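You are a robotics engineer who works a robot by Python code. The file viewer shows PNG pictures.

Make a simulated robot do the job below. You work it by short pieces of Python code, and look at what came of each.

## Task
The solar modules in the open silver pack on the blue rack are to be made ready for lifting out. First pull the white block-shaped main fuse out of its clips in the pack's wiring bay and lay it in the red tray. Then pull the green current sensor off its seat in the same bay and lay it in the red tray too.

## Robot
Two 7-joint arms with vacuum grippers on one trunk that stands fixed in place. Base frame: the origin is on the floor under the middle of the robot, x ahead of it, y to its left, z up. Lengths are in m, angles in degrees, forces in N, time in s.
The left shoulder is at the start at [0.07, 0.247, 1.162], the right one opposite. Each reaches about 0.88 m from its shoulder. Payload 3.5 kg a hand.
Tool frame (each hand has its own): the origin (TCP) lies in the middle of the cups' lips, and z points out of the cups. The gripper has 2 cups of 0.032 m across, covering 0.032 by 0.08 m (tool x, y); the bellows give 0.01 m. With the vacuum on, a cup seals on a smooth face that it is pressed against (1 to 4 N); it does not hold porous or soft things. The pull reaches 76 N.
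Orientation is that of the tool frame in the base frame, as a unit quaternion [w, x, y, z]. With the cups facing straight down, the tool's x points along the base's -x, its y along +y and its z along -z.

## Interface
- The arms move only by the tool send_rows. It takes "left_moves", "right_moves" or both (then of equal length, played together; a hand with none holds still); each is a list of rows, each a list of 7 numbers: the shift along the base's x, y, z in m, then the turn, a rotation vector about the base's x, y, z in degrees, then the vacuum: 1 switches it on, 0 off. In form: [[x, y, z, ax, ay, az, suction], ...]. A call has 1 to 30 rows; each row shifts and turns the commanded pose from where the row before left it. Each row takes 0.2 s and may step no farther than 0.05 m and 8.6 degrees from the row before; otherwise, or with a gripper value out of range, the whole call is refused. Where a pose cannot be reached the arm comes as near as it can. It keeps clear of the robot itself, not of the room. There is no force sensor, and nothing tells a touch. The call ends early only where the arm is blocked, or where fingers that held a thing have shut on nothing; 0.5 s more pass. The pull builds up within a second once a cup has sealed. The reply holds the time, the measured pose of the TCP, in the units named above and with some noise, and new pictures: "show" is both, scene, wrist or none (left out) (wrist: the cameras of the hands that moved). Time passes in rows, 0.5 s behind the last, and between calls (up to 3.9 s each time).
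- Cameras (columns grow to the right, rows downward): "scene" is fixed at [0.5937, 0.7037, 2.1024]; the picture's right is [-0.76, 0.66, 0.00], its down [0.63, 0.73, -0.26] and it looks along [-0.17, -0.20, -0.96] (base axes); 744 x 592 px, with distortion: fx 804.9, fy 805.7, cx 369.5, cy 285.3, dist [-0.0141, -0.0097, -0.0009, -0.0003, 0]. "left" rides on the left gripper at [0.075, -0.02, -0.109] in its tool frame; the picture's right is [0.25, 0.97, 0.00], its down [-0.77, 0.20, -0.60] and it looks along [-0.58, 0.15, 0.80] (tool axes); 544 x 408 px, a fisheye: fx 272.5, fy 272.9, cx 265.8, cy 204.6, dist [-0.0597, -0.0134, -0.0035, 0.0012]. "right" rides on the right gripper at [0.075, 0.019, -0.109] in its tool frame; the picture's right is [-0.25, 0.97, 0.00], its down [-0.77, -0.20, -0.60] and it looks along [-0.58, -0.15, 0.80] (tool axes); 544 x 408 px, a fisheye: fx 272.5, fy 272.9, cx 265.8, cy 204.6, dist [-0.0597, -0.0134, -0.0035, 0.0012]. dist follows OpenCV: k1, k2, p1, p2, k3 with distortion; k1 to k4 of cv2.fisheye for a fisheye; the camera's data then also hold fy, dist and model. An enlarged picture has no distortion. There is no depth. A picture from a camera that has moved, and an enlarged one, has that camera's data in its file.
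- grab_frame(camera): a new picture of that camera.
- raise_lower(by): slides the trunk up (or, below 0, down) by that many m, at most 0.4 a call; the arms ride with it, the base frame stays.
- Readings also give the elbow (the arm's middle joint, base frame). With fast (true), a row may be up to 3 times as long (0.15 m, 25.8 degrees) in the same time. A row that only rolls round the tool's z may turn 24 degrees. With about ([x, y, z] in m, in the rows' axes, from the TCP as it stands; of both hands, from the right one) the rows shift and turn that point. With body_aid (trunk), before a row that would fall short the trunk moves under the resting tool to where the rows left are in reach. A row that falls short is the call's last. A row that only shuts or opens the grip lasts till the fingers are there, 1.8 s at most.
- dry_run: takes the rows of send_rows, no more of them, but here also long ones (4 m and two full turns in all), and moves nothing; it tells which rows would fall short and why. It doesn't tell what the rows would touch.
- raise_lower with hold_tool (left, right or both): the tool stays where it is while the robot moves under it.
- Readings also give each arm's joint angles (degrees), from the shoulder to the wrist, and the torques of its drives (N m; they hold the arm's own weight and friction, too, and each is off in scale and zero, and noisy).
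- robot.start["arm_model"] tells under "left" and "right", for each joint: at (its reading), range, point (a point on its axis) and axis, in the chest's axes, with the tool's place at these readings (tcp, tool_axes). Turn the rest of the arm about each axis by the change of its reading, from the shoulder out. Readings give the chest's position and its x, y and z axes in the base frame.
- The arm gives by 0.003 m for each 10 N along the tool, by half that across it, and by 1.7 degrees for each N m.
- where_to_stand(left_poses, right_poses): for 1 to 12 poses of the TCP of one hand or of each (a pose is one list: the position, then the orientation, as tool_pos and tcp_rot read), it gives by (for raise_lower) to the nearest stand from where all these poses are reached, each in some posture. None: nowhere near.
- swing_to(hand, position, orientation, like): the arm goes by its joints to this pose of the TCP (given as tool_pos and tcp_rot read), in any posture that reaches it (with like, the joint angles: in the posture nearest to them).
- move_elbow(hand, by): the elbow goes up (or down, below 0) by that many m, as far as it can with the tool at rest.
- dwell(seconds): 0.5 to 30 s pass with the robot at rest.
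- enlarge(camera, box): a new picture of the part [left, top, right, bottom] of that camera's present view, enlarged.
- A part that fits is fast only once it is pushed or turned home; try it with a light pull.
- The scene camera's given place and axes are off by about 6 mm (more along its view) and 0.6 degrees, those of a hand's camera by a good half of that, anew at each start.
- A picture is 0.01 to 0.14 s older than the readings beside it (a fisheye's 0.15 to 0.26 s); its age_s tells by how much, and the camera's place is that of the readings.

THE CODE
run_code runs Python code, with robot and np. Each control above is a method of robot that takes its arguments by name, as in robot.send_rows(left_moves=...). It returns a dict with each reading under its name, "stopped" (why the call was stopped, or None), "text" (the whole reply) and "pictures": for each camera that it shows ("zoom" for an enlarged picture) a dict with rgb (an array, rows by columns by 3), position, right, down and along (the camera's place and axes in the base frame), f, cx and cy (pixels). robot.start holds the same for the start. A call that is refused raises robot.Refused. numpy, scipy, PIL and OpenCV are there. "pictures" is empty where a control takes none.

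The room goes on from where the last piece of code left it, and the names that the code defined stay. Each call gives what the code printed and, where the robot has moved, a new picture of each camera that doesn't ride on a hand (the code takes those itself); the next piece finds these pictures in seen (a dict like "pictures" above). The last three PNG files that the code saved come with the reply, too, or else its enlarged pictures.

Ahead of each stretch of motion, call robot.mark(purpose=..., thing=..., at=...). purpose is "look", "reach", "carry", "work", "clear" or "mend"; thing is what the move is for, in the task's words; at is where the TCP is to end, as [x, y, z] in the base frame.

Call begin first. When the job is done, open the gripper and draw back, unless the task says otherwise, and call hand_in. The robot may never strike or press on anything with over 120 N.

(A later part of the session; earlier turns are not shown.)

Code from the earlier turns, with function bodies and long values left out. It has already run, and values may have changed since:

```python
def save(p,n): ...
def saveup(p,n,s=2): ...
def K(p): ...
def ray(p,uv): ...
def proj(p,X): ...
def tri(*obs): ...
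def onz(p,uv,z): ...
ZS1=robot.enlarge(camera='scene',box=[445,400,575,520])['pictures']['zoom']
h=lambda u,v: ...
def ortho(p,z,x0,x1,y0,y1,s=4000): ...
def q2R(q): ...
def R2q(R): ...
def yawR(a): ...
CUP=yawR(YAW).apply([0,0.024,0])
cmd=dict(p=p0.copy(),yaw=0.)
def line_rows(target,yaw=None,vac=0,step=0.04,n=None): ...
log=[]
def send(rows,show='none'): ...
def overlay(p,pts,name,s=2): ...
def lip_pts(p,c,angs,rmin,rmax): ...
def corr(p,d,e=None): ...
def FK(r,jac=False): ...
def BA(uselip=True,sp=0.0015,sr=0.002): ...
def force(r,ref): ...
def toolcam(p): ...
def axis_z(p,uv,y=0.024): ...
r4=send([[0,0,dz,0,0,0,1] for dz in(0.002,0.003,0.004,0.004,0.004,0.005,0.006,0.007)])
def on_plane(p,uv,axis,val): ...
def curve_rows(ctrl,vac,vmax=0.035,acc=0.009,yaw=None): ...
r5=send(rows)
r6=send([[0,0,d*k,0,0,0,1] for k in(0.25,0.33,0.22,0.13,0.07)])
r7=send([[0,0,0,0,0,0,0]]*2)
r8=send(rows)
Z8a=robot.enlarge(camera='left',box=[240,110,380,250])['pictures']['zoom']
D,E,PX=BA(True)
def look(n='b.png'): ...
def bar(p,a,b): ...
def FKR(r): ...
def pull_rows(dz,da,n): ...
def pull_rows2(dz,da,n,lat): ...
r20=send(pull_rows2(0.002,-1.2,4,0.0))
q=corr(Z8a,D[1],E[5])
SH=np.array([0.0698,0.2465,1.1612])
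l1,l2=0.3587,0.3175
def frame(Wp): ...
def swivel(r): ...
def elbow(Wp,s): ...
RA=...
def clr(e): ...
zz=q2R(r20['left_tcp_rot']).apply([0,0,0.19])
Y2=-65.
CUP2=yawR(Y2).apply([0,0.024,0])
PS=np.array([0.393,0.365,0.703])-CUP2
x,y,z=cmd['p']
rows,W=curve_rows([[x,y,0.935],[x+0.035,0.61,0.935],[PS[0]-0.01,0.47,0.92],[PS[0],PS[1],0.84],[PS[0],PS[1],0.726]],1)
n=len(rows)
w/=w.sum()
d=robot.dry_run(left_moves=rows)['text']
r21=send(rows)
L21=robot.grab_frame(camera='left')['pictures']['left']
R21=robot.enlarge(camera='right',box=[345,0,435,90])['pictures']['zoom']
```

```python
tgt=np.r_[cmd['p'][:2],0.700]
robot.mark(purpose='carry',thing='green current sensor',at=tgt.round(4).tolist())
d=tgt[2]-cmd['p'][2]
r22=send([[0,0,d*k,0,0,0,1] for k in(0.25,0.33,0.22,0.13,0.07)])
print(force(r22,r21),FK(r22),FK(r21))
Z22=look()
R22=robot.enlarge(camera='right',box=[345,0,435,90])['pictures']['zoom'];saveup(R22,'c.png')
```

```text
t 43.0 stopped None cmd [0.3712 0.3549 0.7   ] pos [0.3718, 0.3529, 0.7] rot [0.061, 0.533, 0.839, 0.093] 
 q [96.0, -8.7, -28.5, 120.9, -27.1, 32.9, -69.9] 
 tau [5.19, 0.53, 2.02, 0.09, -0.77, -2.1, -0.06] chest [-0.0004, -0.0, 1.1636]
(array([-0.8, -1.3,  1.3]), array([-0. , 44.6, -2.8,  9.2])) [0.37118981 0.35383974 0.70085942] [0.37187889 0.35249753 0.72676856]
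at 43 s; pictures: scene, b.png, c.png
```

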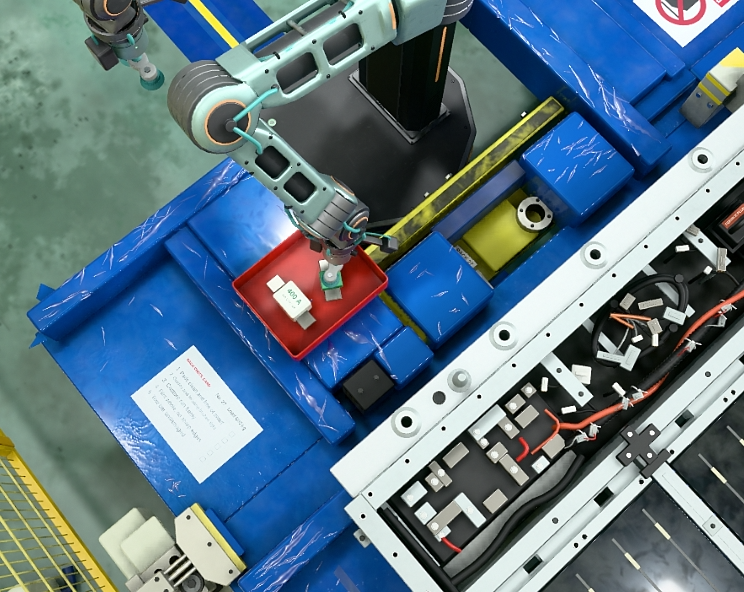

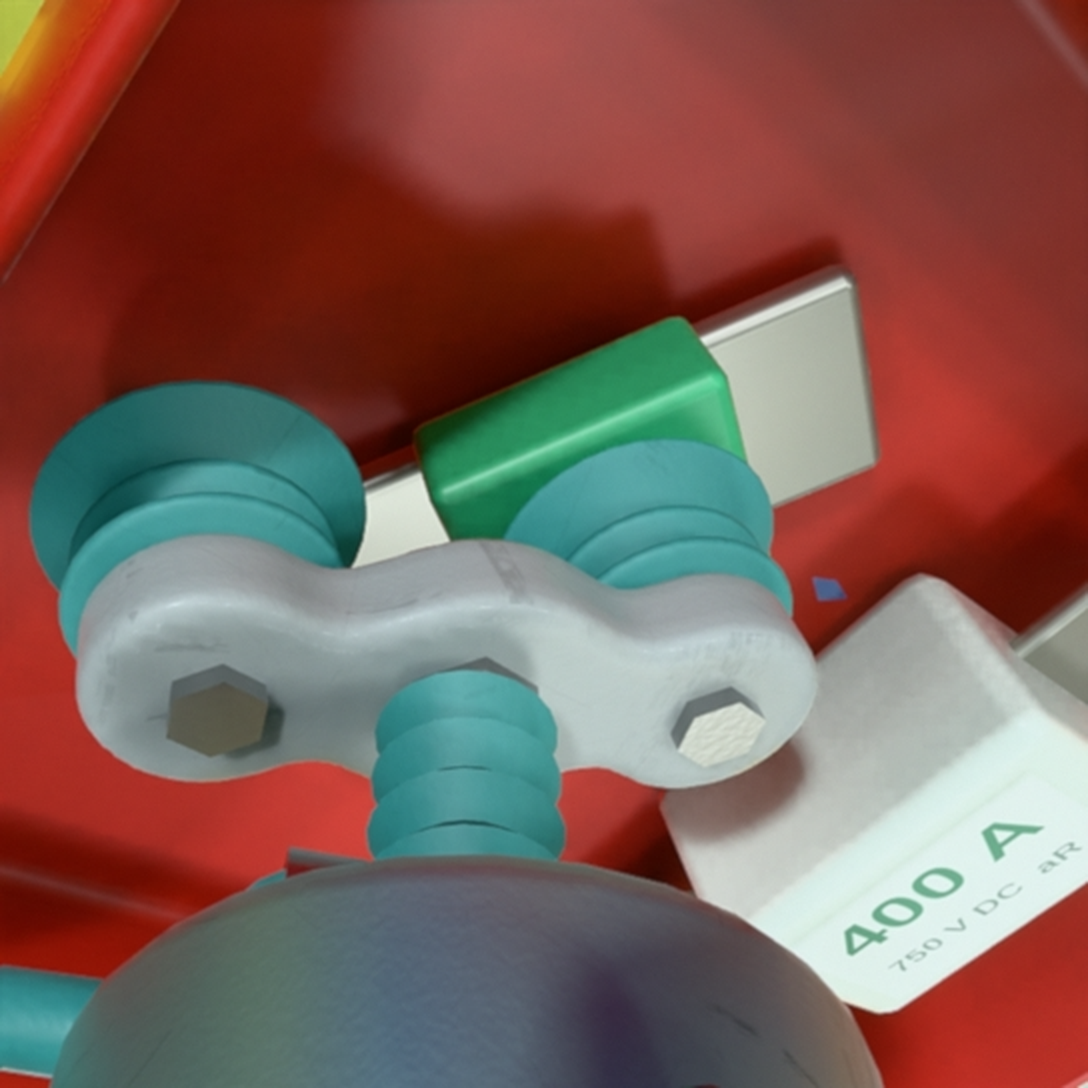

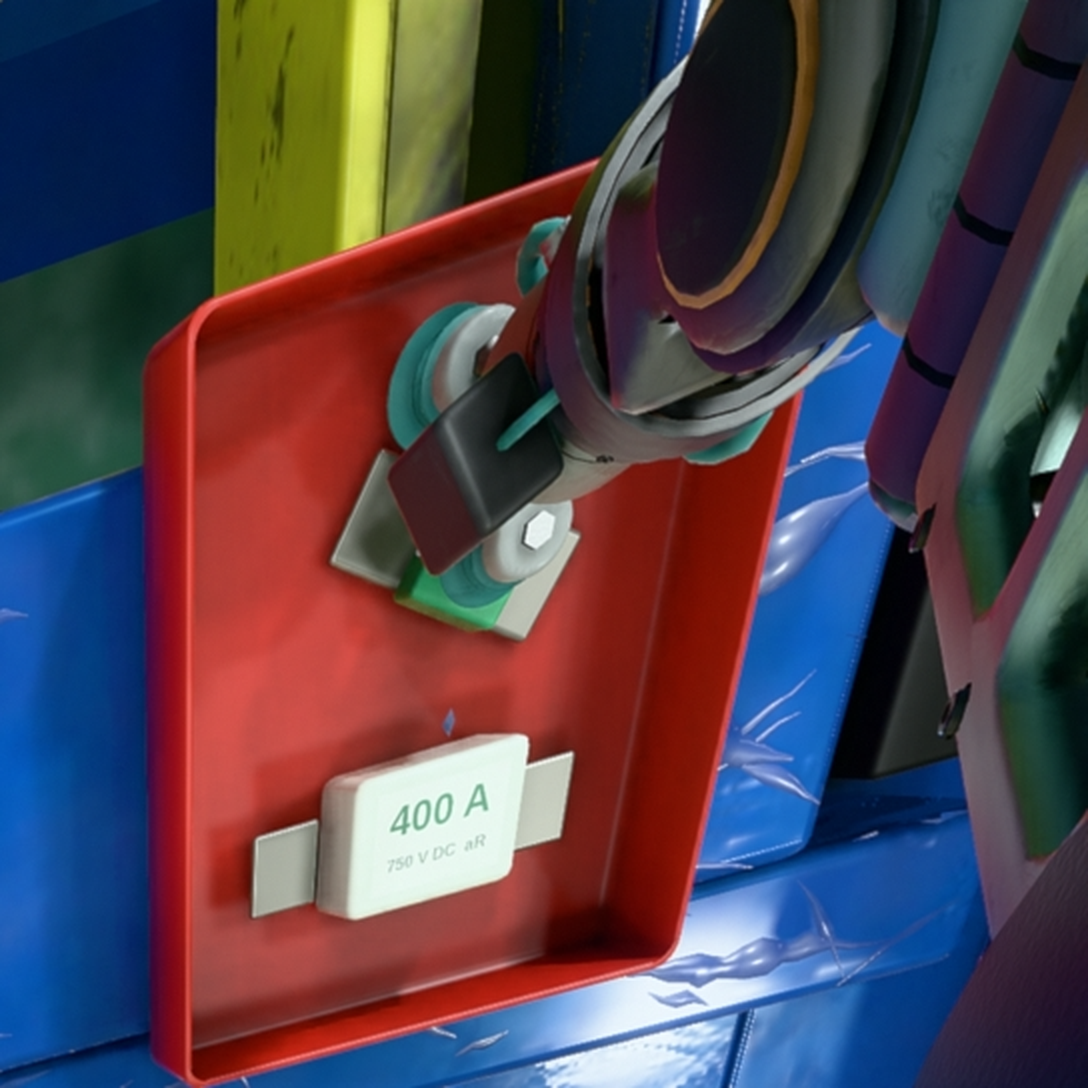

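```python
robot.mark(purpose='carry',thing='green current sensor',at=(cmd['p']+[0,0,-0.004]).round(4).tolist())
r23=send([[0,0,-0.0025,0,0,0,1],[0,0,-0.0015,0,0,0,1]])
print(force(r23,r21),FK(r23))
Z23=look()
```

```text
t 43.6 stopped None cmd [0.3712 0.3549 0.696 ] pos [0.3718, 0.353, 0.6995] rot [0.062, 0.534, 0.838, 0.093] 
 q [95.8, -8.7, -28.4, 120.8, -26.9, 33.1, -69.8] 
 tau [2.2, -0.58, 3.71, -1.12, -0.63, -2.48, 0.04] chest [-0.0008, -0.0011, 1.1635]
(array([-2.2, -1. , 12.1]), array([  9.5, -40.7,   7. ,  33.4])) [0.37048166 0.35274028 0.69953644]
at 44 s; pictures: scene, b.png
```

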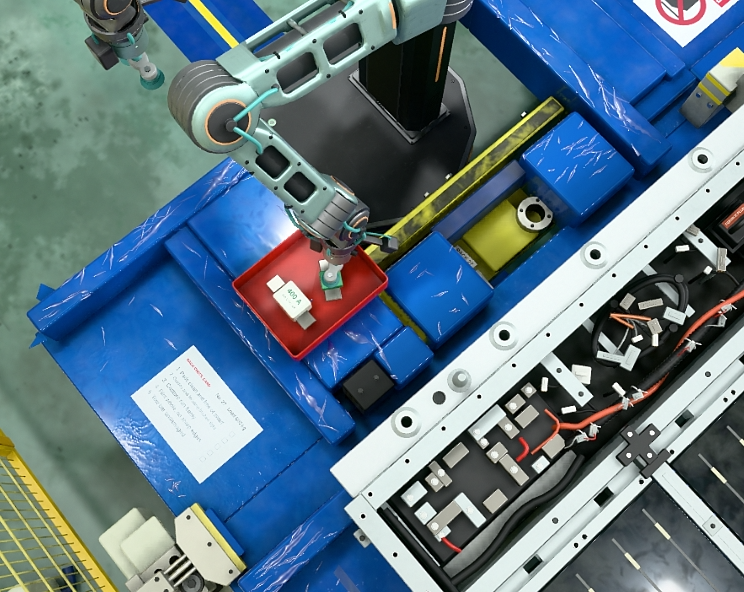

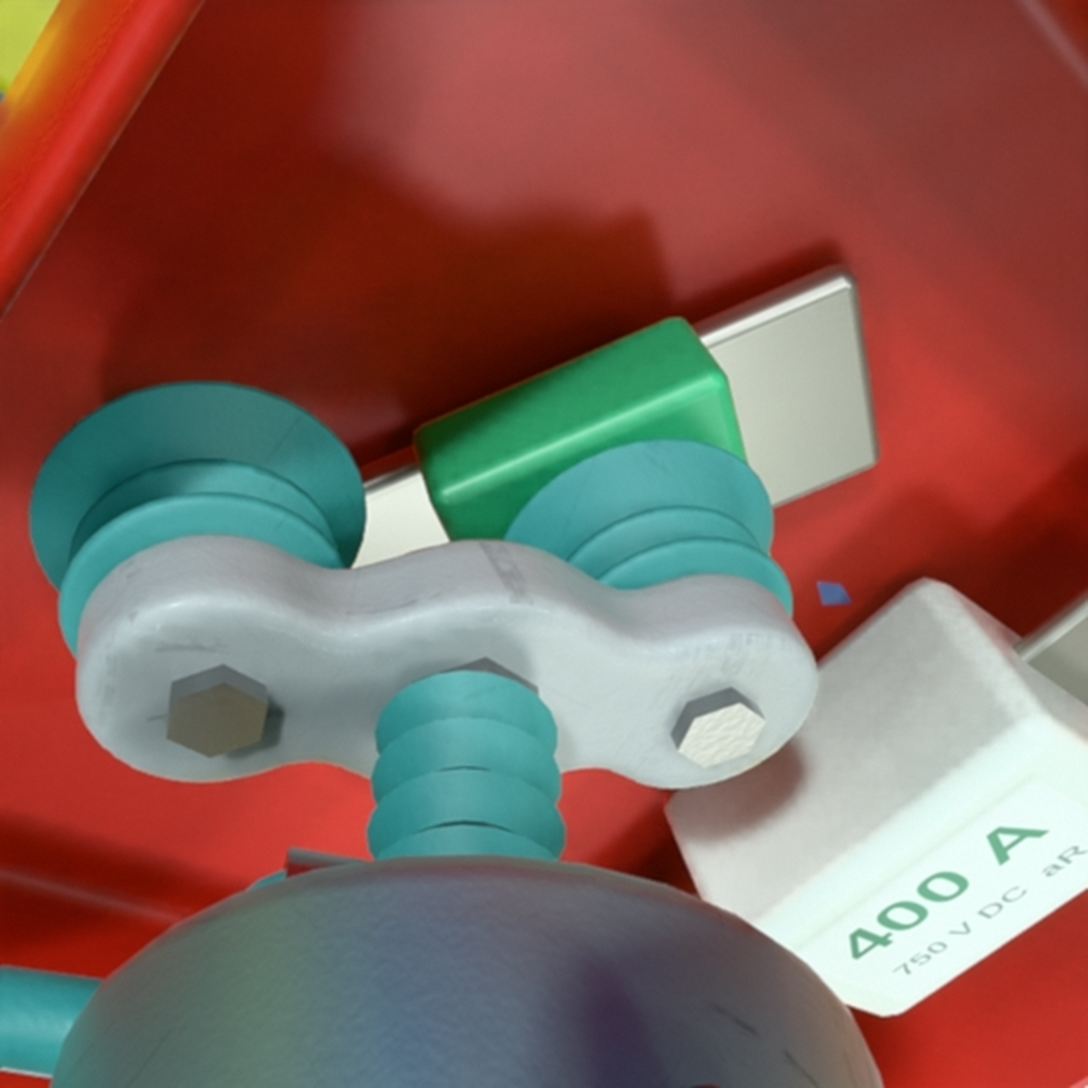

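```python
x,y,z=cmd['p']
end=[x-0.01,y+0.07,0.90]
rows,W=curve_rows([[x,y,0.79],end],0,vmax=0.045,acc=0.011)
d=robot.dry_run(left_moves=rows)['text'];print(d);assert 'every row' in d
robot.mark(purpose='clear',thing='green current sensor',at=[round(float(v),4) for v in end])
r24=send([[0,0,0,0,0,0,0]]*2)
assert r24['left_joint torques'][0]>10,'vacuum still on?'
r25=send(rows)
save(robot.enlarge(camera='scene',box=[210,190,450,430])['pictures']['zoom'],'a.png')
save(robot.enlarge(camera='scene',box=[390,370,610,570])['pictures']['zoom'],'b.png')
saveup(robot.enlarge(camera='right',box=[345,0,435,90])['pictures']['zoom'],'c.png')
```

```text
every row is in reach
t 44.6 stopped None cmd [0.3712 0.3549 0.696 ] pos [0.3714, 0.354, 0.6985] rot [0.062, 0.534, 0.838, 0.093] 
 q [95.5, -8.7, -28.3, 120.5, -26.6, 33.4, -69.4] 
 tau [17.54, -0.25, -4.14, 1.22, 0.04, 0.1, -0.07] chest [-0.0003, -0.0006, 1.1633]
t 46.7 stopped None cmd [0.3612 0.4249 0.9   ] pos [0.3615, 0.4225, 0.8983] rot [0.062, 0.534, 0.838, 0.093] 
 q [128.4, -2.4, -47.4, 137.5, -38.1, 10.4, -96.0] 
 tau [14.25, -3.59, -3.98, -1.37, 0.01, 0.17, 0.05] chest [-0.0001, -0.0003, 1.1605]
at 47 s; pictures: scene, a.png, b.png, c.png
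```

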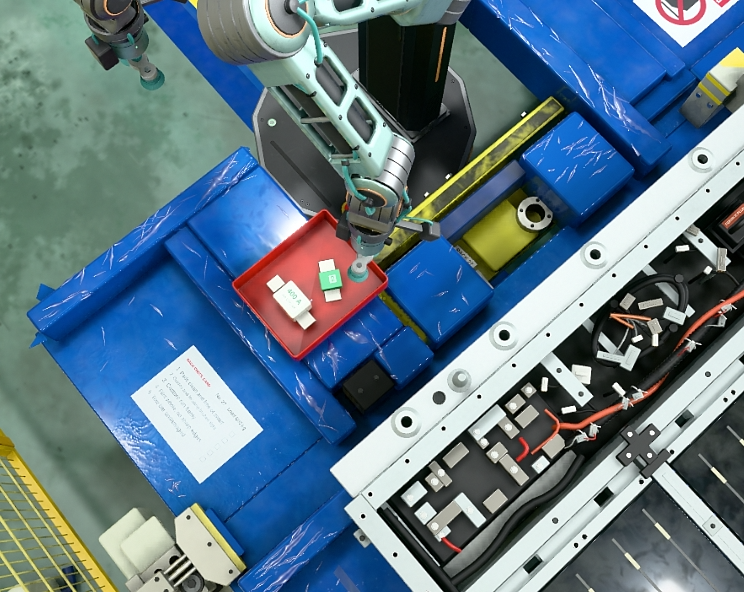

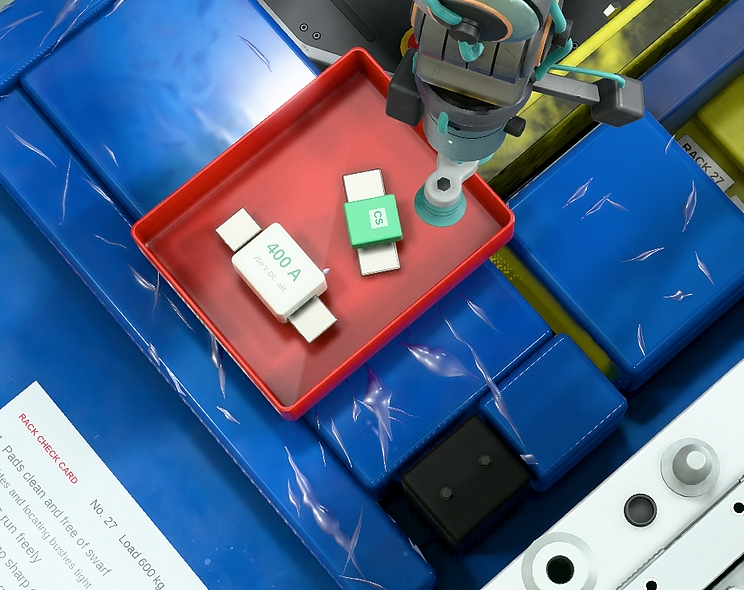

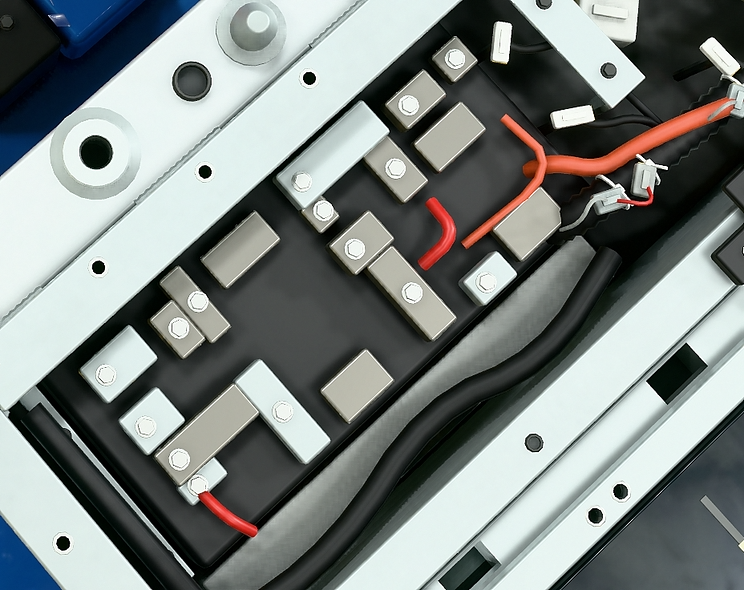

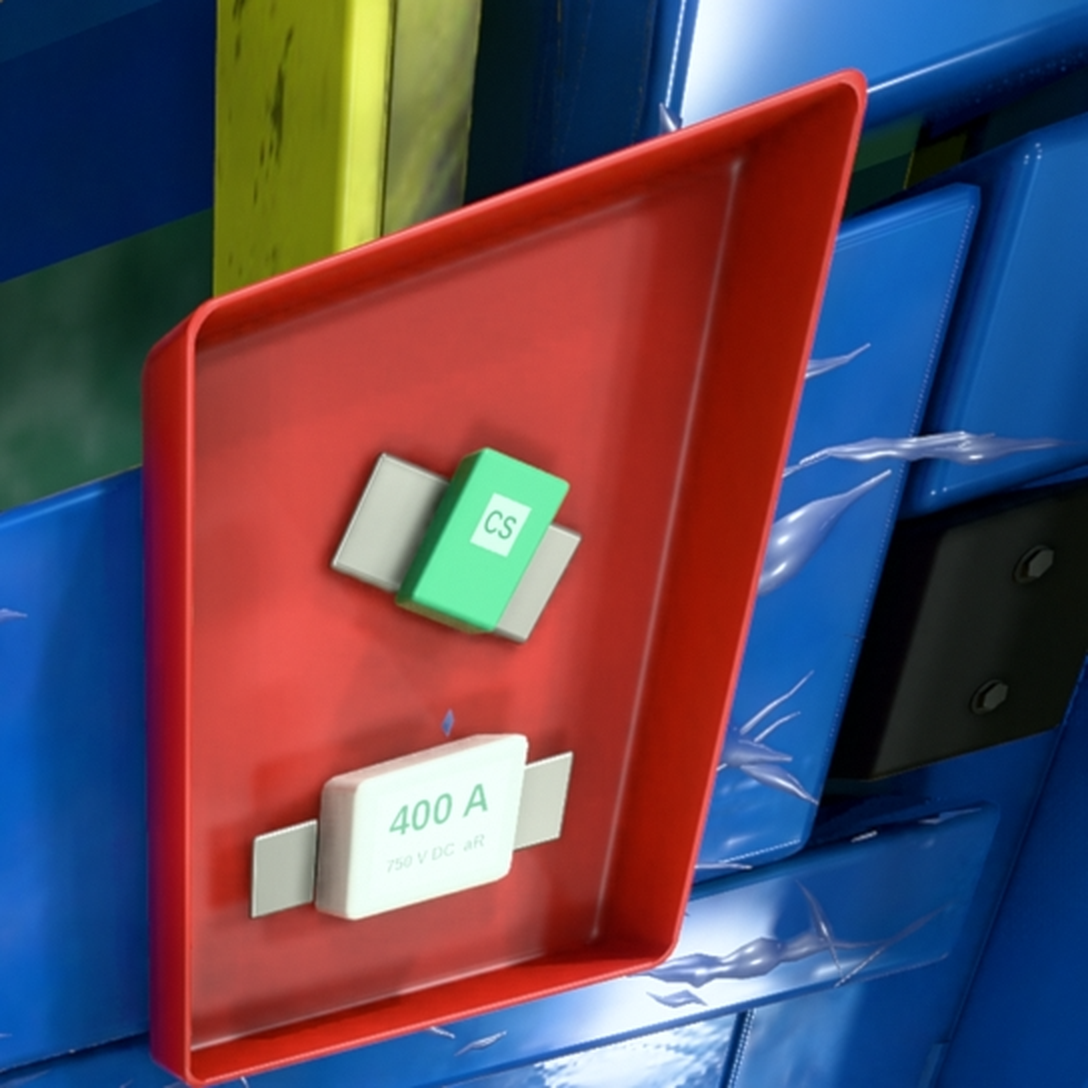

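Request:
hand_in()

```text
Handed in.
```

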